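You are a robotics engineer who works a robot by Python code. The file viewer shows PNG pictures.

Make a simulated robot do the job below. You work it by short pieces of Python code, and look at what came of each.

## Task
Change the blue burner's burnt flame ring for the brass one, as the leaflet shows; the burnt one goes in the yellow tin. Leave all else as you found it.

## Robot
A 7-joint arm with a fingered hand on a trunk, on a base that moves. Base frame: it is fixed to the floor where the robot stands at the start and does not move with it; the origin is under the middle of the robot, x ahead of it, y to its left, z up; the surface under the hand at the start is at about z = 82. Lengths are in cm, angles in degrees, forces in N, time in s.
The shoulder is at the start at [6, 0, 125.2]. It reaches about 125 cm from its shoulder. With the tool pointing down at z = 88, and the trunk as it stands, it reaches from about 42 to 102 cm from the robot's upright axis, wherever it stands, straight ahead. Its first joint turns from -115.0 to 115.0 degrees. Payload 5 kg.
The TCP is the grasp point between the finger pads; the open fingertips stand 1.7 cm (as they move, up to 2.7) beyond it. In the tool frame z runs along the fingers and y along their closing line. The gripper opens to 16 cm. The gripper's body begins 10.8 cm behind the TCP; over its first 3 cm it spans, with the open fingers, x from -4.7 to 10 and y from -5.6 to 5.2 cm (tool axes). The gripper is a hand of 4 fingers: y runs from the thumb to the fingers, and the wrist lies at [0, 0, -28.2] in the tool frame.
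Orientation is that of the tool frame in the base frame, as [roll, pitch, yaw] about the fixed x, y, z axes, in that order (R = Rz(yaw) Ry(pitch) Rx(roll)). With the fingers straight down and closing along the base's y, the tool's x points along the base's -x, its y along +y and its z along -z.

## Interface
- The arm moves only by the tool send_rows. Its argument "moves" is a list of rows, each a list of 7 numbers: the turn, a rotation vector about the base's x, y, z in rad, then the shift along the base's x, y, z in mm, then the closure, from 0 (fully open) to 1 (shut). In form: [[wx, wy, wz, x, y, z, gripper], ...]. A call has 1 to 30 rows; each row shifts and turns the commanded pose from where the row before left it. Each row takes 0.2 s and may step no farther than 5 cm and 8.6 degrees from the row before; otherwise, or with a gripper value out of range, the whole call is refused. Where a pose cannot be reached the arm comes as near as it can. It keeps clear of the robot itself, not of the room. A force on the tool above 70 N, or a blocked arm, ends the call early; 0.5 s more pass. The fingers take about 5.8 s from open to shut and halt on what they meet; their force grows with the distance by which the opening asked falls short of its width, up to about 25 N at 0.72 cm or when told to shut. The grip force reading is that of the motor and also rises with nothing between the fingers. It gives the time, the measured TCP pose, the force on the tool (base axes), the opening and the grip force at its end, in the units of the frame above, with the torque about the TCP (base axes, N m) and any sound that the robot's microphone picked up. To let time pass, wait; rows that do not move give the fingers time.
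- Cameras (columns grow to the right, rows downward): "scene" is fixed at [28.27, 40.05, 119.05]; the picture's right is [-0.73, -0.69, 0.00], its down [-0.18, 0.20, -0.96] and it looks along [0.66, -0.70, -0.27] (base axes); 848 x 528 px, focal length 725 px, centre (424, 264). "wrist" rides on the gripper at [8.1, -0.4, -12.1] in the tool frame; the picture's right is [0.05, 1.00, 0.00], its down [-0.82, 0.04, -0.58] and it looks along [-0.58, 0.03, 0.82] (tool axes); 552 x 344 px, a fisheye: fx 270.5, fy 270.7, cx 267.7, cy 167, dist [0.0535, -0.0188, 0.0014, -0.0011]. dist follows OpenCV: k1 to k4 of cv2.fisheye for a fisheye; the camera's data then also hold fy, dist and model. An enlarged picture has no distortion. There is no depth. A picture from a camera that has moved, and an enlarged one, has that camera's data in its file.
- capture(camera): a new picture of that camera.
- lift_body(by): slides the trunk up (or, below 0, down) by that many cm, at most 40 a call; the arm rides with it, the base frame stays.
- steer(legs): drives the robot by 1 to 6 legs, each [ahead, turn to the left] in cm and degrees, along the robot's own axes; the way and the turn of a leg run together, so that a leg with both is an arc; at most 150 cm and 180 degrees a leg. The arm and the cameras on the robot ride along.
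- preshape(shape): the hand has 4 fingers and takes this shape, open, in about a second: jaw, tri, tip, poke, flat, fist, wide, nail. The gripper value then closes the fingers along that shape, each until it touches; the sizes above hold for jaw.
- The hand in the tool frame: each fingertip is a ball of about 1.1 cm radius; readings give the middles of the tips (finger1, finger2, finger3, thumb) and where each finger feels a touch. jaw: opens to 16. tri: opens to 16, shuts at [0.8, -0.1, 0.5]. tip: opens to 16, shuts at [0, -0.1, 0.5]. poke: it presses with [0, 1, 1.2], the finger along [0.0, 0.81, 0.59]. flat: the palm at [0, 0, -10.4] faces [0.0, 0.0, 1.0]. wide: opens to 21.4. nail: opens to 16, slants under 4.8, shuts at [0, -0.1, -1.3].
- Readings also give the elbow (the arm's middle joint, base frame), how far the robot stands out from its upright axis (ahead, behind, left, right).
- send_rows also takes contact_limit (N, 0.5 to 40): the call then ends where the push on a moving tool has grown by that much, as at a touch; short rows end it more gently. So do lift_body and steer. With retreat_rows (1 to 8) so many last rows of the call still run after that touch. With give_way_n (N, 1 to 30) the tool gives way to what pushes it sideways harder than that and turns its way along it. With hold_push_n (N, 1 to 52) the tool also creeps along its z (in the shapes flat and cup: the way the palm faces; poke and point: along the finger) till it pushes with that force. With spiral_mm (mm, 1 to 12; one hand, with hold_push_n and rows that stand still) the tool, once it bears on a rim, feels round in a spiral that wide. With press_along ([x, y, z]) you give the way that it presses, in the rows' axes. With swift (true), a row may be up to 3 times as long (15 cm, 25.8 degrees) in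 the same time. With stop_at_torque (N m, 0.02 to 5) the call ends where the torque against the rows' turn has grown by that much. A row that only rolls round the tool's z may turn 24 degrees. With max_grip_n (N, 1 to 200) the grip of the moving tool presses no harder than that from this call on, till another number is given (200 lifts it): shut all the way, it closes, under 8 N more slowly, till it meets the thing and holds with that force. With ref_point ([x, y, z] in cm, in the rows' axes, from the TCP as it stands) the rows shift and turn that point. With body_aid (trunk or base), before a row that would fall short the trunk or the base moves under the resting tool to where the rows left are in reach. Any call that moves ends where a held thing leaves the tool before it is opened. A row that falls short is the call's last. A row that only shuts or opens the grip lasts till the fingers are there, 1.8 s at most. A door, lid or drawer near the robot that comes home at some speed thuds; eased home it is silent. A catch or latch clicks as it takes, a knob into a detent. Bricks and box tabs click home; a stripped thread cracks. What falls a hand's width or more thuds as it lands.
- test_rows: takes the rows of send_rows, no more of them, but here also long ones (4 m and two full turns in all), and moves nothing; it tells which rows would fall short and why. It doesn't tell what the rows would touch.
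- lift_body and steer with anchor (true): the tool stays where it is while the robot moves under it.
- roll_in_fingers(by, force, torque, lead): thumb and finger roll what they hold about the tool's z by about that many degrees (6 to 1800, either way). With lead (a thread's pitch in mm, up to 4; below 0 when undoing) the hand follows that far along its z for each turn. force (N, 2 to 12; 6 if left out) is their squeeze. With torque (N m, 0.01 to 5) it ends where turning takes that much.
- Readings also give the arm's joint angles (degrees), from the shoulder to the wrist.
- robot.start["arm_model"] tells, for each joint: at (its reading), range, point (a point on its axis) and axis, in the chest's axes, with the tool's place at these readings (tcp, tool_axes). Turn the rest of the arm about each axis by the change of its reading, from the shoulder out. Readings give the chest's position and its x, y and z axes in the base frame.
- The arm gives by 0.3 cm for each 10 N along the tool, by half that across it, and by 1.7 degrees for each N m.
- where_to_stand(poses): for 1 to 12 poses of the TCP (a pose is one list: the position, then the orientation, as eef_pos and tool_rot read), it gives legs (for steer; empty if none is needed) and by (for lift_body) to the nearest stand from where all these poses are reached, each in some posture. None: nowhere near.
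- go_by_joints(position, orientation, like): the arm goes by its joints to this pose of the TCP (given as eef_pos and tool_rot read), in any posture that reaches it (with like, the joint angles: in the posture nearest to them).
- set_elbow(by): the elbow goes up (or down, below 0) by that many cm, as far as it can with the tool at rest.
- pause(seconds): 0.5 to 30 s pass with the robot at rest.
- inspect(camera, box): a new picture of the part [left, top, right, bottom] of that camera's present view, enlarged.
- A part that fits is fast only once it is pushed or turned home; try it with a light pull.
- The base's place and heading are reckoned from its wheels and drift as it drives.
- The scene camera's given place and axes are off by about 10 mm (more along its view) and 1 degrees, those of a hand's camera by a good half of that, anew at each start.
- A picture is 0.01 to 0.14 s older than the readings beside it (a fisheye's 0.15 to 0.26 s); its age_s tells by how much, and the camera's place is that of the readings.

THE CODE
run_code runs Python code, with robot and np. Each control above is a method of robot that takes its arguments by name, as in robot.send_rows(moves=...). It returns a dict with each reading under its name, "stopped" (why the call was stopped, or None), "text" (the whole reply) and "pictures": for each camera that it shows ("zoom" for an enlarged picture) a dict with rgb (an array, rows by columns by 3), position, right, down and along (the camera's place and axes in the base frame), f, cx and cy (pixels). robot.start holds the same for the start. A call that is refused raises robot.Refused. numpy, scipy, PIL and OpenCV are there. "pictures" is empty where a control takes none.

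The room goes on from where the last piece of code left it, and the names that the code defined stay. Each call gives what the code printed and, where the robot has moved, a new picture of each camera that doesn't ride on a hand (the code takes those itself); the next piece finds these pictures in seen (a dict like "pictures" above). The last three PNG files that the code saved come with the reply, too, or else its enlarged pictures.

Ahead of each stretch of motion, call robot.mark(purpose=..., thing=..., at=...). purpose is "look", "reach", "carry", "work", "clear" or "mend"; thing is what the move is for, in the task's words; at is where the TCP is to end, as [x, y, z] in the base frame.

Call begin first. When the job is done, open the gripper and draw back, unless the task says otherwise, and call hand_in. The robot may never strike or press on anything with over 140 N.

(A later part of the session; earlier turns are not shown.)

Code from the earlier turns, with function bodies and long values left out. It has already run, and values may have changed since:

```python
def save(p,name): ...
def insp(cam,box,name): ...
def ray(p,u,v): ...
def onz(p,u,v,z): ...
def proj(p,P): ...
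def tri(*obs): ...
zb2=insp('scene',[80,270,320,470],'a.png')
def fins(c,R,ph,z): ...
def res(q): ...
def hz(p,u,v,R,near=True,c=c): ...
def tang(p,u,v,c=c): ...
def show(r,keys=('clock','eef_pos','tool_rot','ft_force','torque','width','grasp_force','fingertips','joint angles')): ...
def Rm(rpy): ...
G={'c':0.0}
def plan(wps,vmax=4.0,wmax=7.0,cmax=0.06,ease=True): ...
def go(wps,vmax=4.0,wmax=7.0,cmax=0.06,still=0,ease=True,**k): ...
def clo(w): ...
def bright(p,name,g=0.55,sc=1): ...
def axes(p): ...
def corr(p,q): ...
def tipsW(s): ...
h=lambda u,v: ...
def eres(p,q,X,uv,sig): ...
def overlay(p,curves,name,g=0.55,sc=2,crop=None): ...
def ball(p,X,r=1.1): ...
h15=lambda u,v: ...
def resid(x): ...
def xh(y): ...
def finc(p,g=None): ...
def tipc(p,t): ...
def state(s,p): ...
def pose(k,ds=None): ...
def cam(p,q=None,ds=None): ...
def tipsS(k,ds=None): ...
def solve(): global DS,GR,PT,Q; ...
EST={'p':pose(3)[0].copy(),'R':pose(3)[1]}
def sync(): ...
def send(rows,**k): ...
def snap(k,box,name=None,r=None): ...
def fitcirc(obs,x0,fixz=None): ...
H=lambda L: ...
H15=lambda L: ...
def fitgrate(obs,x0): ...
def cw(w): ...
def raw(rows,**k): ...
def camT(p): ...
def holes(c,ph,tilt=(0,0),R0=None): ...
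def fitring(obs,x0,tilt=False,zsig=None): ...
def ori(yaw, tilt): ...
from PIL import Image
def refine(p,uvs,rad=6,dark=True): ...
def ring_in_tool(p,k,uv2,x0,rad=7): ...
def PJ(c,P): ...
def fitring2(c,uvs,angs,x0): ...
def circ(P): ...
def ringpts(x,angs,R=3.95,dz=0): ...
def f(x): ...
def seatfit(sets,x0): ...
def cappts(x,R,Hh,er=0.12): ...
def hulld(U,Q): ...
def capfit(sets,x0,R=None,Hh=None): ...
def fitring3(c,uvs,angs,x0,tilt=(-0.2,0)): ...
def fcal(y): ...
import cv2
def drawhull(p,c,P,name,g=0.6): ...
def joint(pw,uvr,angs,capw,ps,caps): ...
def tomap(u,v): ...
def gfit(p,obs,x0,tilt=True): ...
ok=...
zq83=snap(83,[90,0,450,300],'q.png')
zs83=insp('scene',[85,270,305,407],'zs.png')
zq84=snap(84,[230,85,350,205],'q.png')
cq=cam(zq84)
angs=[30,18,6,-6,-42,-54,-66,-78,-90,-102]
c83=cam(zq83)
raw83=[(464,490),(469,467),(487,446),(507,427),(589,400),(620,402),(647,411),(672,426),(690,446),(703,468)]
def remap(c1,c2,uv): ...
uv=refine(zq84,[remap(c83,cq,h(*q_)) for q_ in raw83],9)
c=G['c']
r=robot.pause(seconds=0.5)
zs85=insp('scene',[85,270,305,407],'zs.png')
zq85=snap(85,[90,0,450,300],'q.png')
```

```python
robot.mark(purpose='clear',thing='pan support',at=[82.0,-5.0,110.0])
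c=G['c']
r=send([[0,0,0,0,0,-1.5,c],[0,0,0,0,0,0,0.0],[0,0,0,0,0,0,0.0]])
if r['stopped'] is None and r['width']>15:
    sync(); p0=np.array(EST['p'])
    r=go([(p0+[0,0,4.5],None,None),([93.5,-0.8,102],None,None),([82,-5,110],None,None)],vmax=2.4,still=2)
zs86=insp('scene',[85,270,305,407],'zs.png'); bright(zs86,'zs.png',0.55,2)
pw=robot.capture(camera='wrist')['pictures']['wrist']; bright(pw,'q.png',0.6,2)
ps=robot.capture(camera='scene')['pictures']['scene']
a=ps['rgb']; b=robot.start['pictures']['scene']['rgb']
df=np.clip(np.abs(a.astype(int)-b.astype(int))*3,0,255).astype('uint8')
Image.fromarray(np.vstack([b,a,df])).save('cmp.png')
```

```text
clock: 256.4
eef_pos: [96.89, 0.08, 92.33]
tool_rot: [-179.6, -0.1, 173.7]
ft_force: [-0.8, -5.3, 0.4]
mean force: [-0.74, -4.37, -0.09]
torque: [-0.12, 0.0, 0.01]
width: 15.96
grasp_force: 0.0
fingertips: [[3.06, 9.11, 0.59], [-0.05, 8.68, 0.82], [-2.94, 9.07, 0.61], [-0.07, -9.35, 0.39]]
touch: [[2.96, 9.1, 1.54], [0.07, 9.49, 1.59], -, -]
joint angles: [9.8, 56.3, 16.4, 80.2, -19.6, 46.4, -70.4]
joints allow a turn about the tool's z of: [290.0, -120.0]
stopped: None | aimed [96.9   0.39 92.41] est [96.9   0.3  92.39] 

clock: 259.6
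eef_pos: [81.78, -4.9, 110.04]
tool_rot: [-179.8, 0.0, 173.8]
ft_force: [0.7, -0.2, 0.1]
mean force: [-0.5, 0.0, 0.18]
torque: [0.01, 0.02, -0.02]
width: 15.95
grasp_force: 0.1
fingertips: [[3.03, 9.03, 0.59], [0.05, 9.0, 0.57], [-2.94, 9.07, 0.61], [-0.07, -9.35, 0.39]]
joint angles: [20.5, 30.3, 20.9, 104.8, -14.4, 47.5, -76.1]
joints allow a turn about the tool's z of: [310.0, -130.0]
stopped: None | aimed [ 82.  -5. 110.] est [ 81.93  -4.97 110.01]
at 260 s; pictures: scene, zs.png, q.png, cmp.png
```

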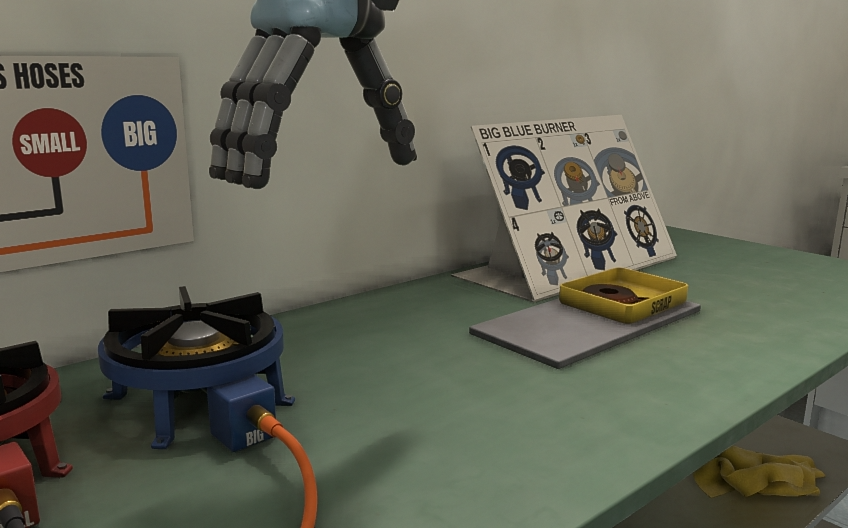

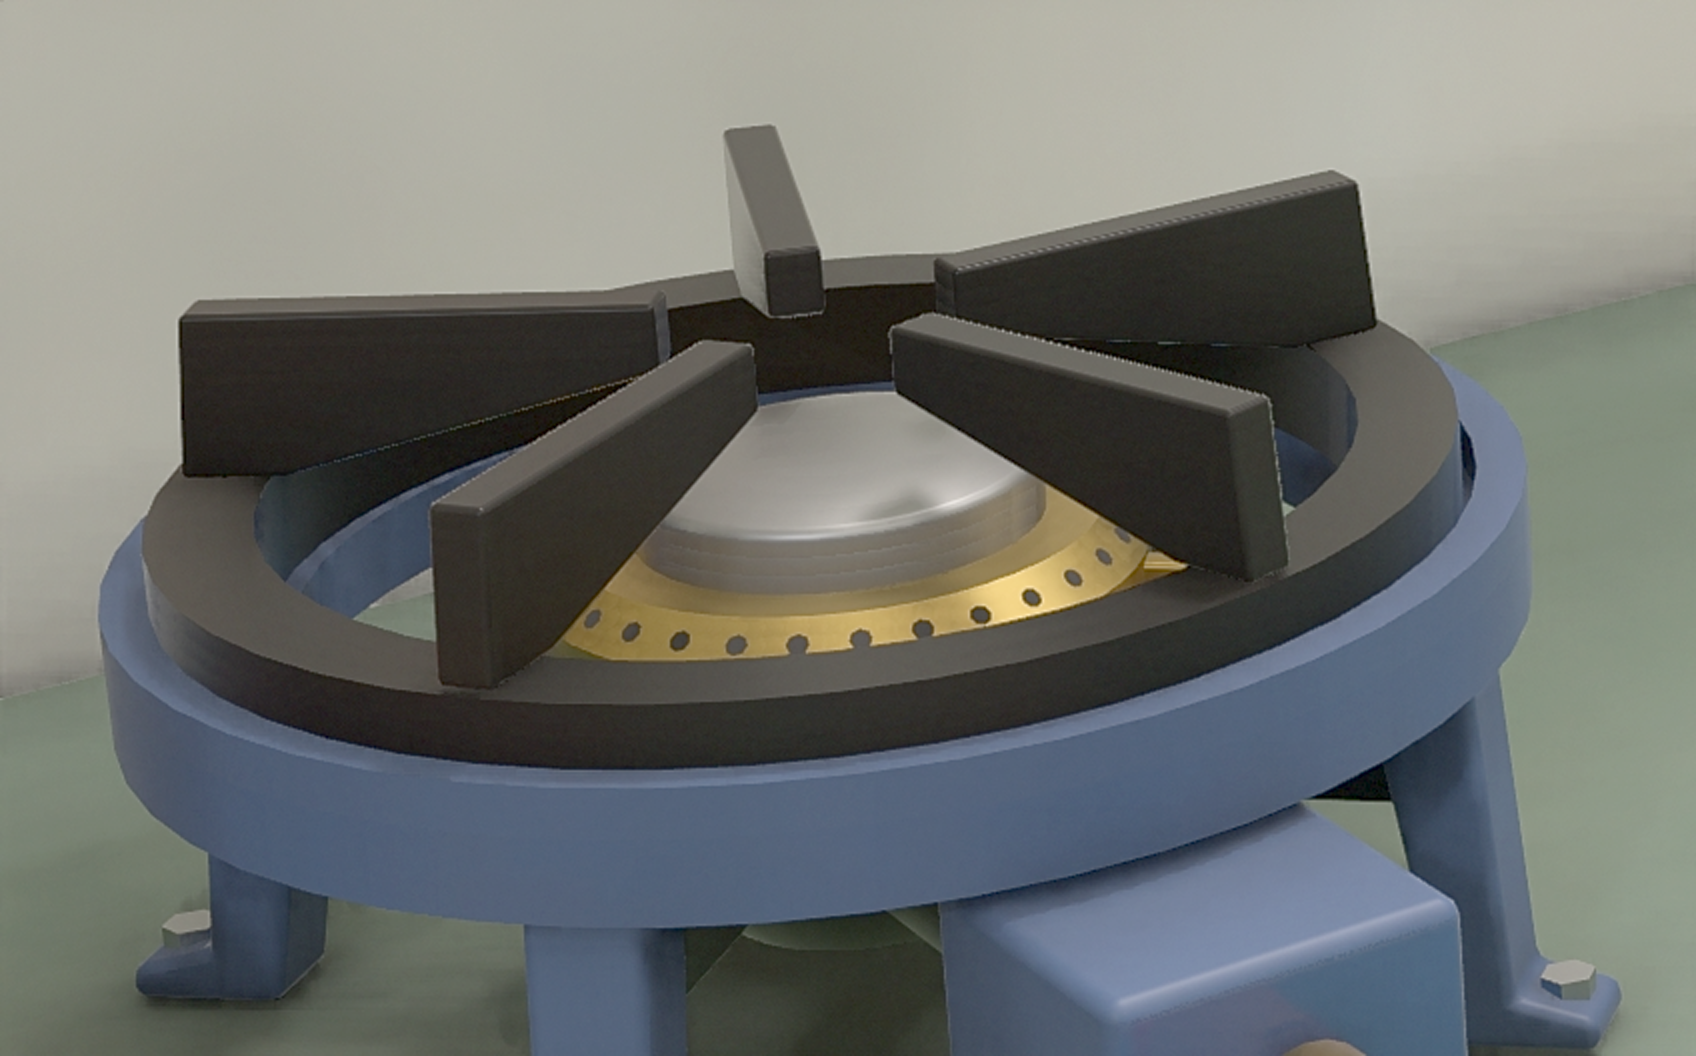

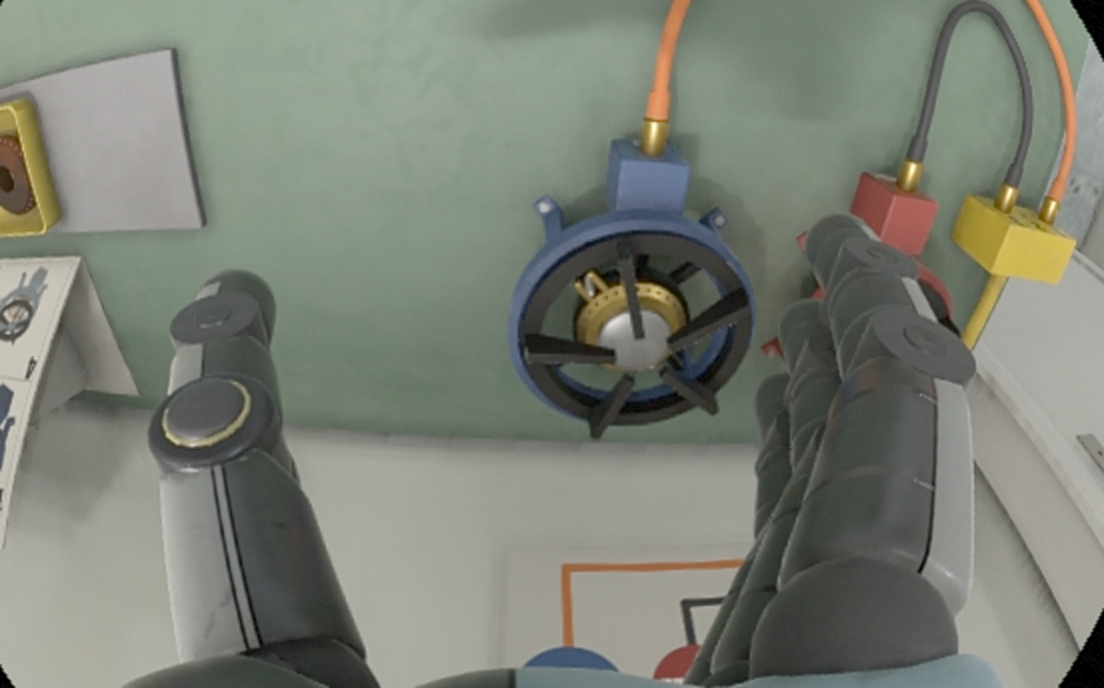

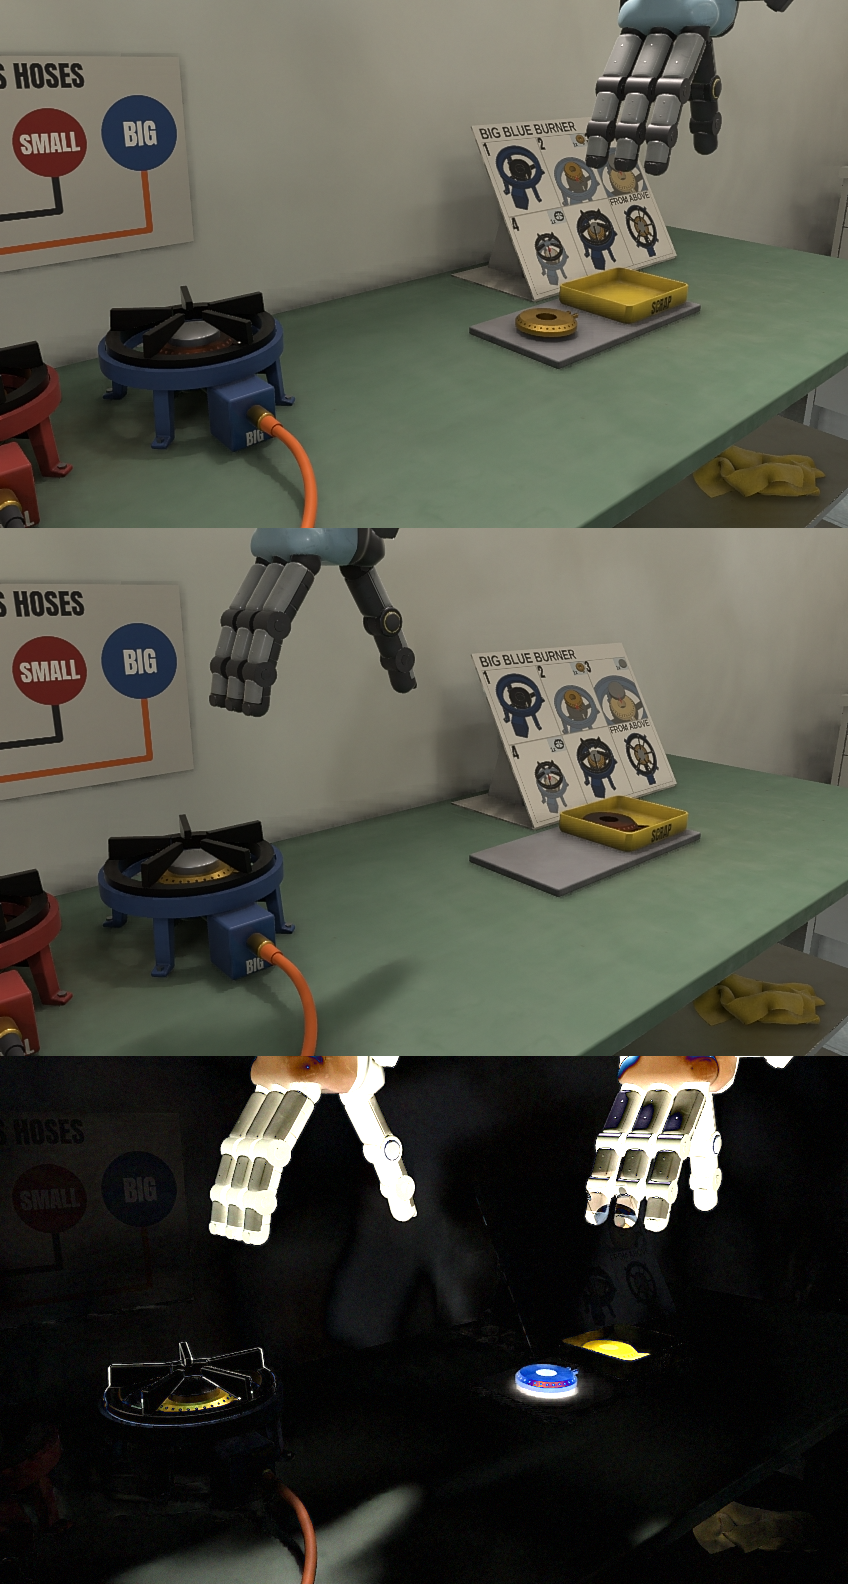

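```python
zq87=snap(87,[245,95,385,225],'q.png'); bright(zq87,'q.png',0.5,2)
zt=insp('scene',[540,250,700,350],'t.png'); bright(zt,'t.png',0.7,1)
a=(255*(zb2['rgb']/255.)**0.55).astype('uint8')
c1=cam(zb2); c2=cam(zs86)
ys,xs=np.mgrid[0:528,0:848]
D=np.array(c2['along'])+np.array(c2['right'])*((xs-c2['cx'])/c2['f'])[...,None]+np.array(c2['down'])*((ys-c2['cy'])/c2['f'])[...,None]
U=PJ(c1,np.array(c1['position'])+80*D.reshape(-1,3)).reshape(528,848,2).astype('float32')
a=cv2.remap(a,U[...,0],U[...,1],cv2.INTER_CUBIC); b=(255*(zs86['rgb']/255.)**0.55).astype('uint8')
Image.fromarray(np.vstack([a,b,a//2+b//2])).save('cmp.png')
```

```text
at 260 s; pictures: q.png, t.png, cmp.png
```

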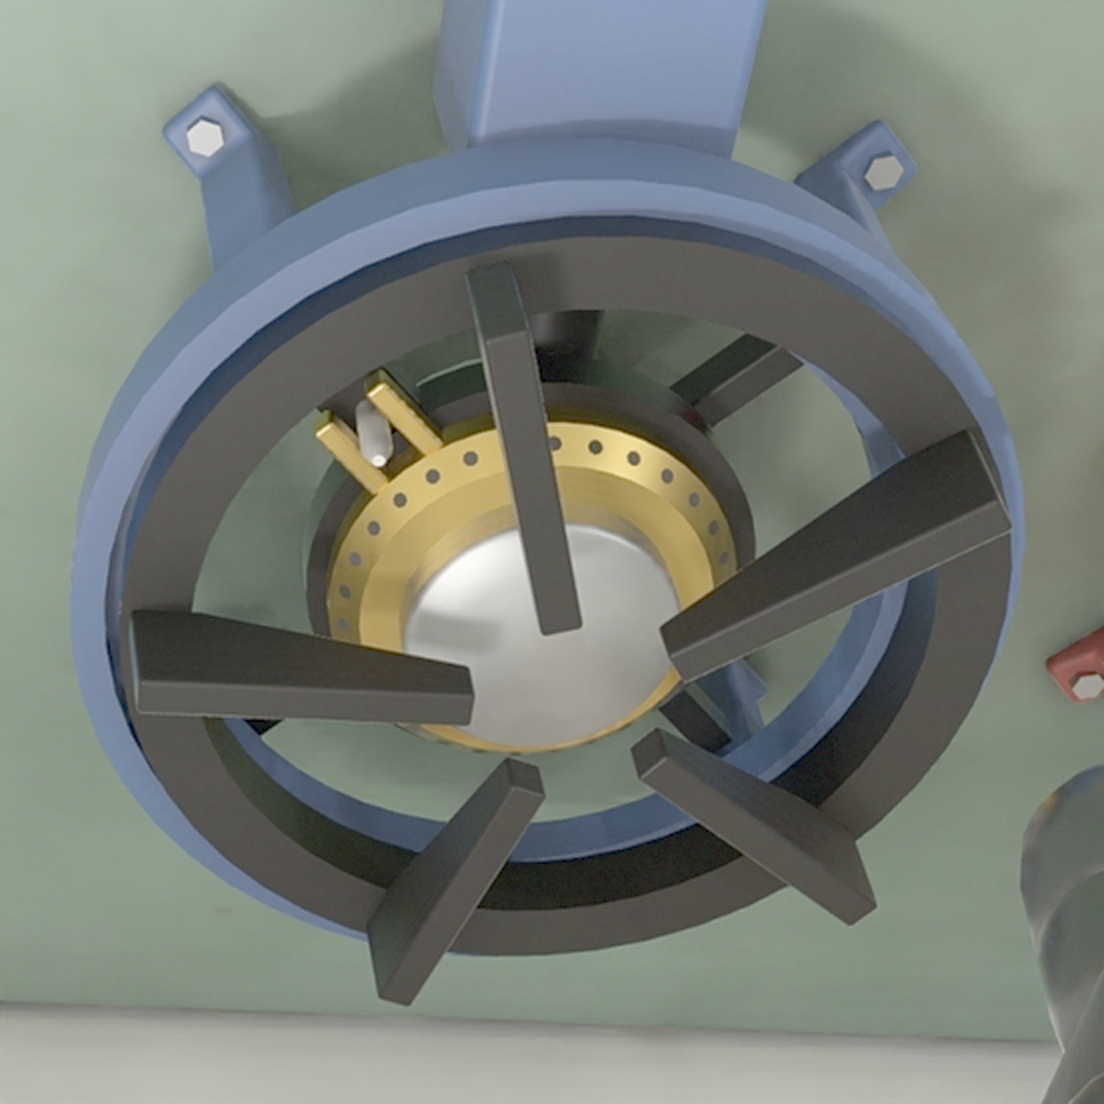

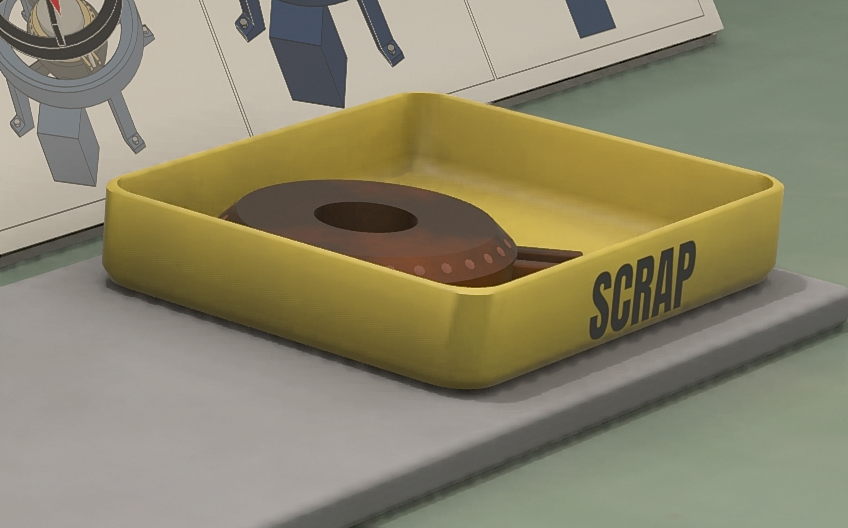

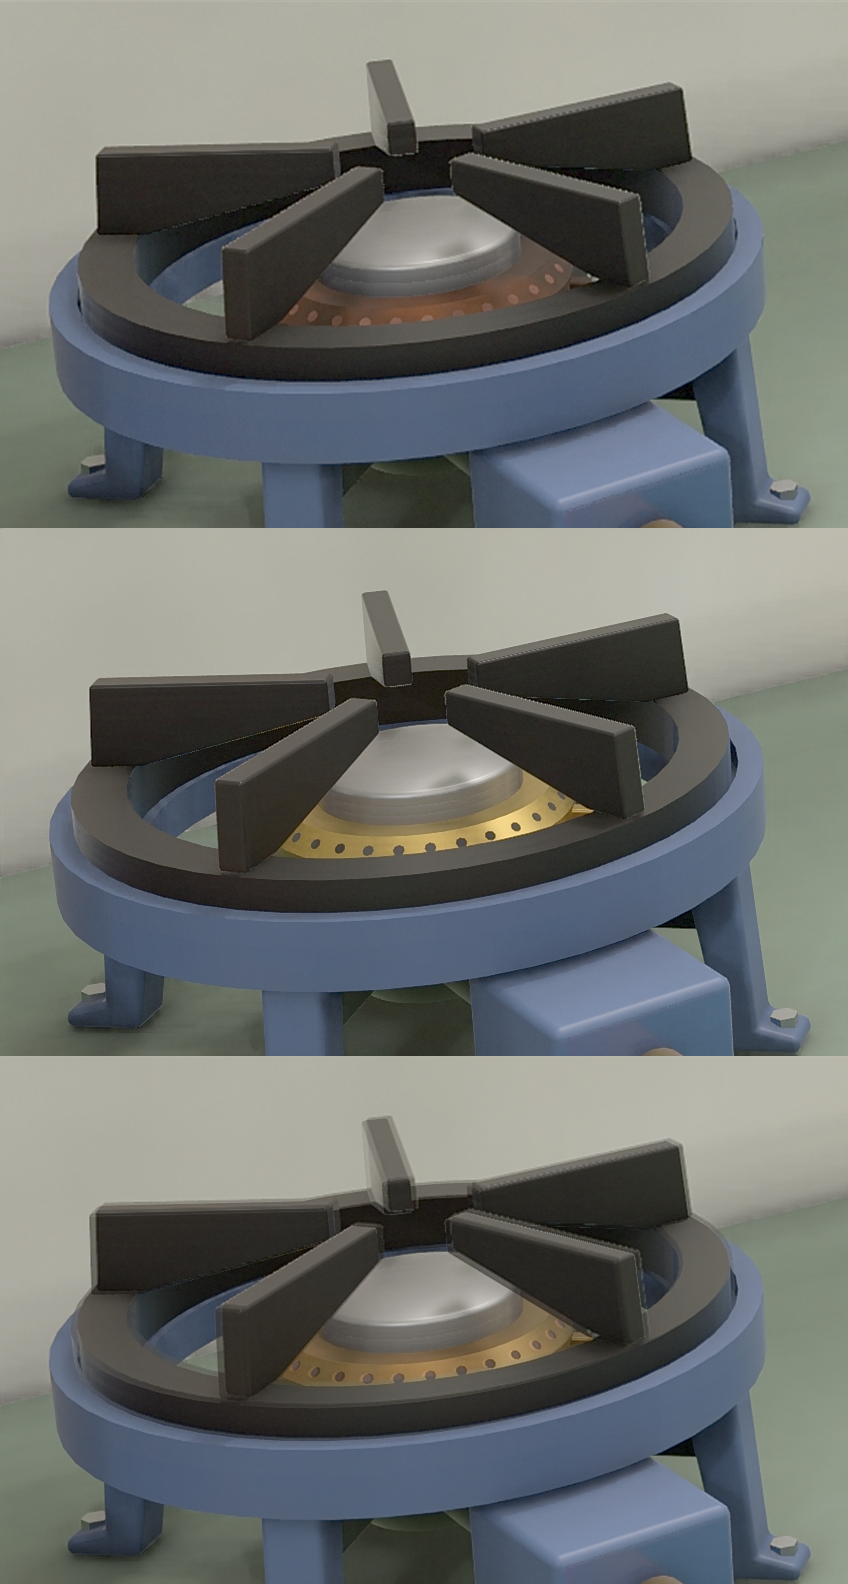

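Request:
hand_in()

```text
Handed in.
```

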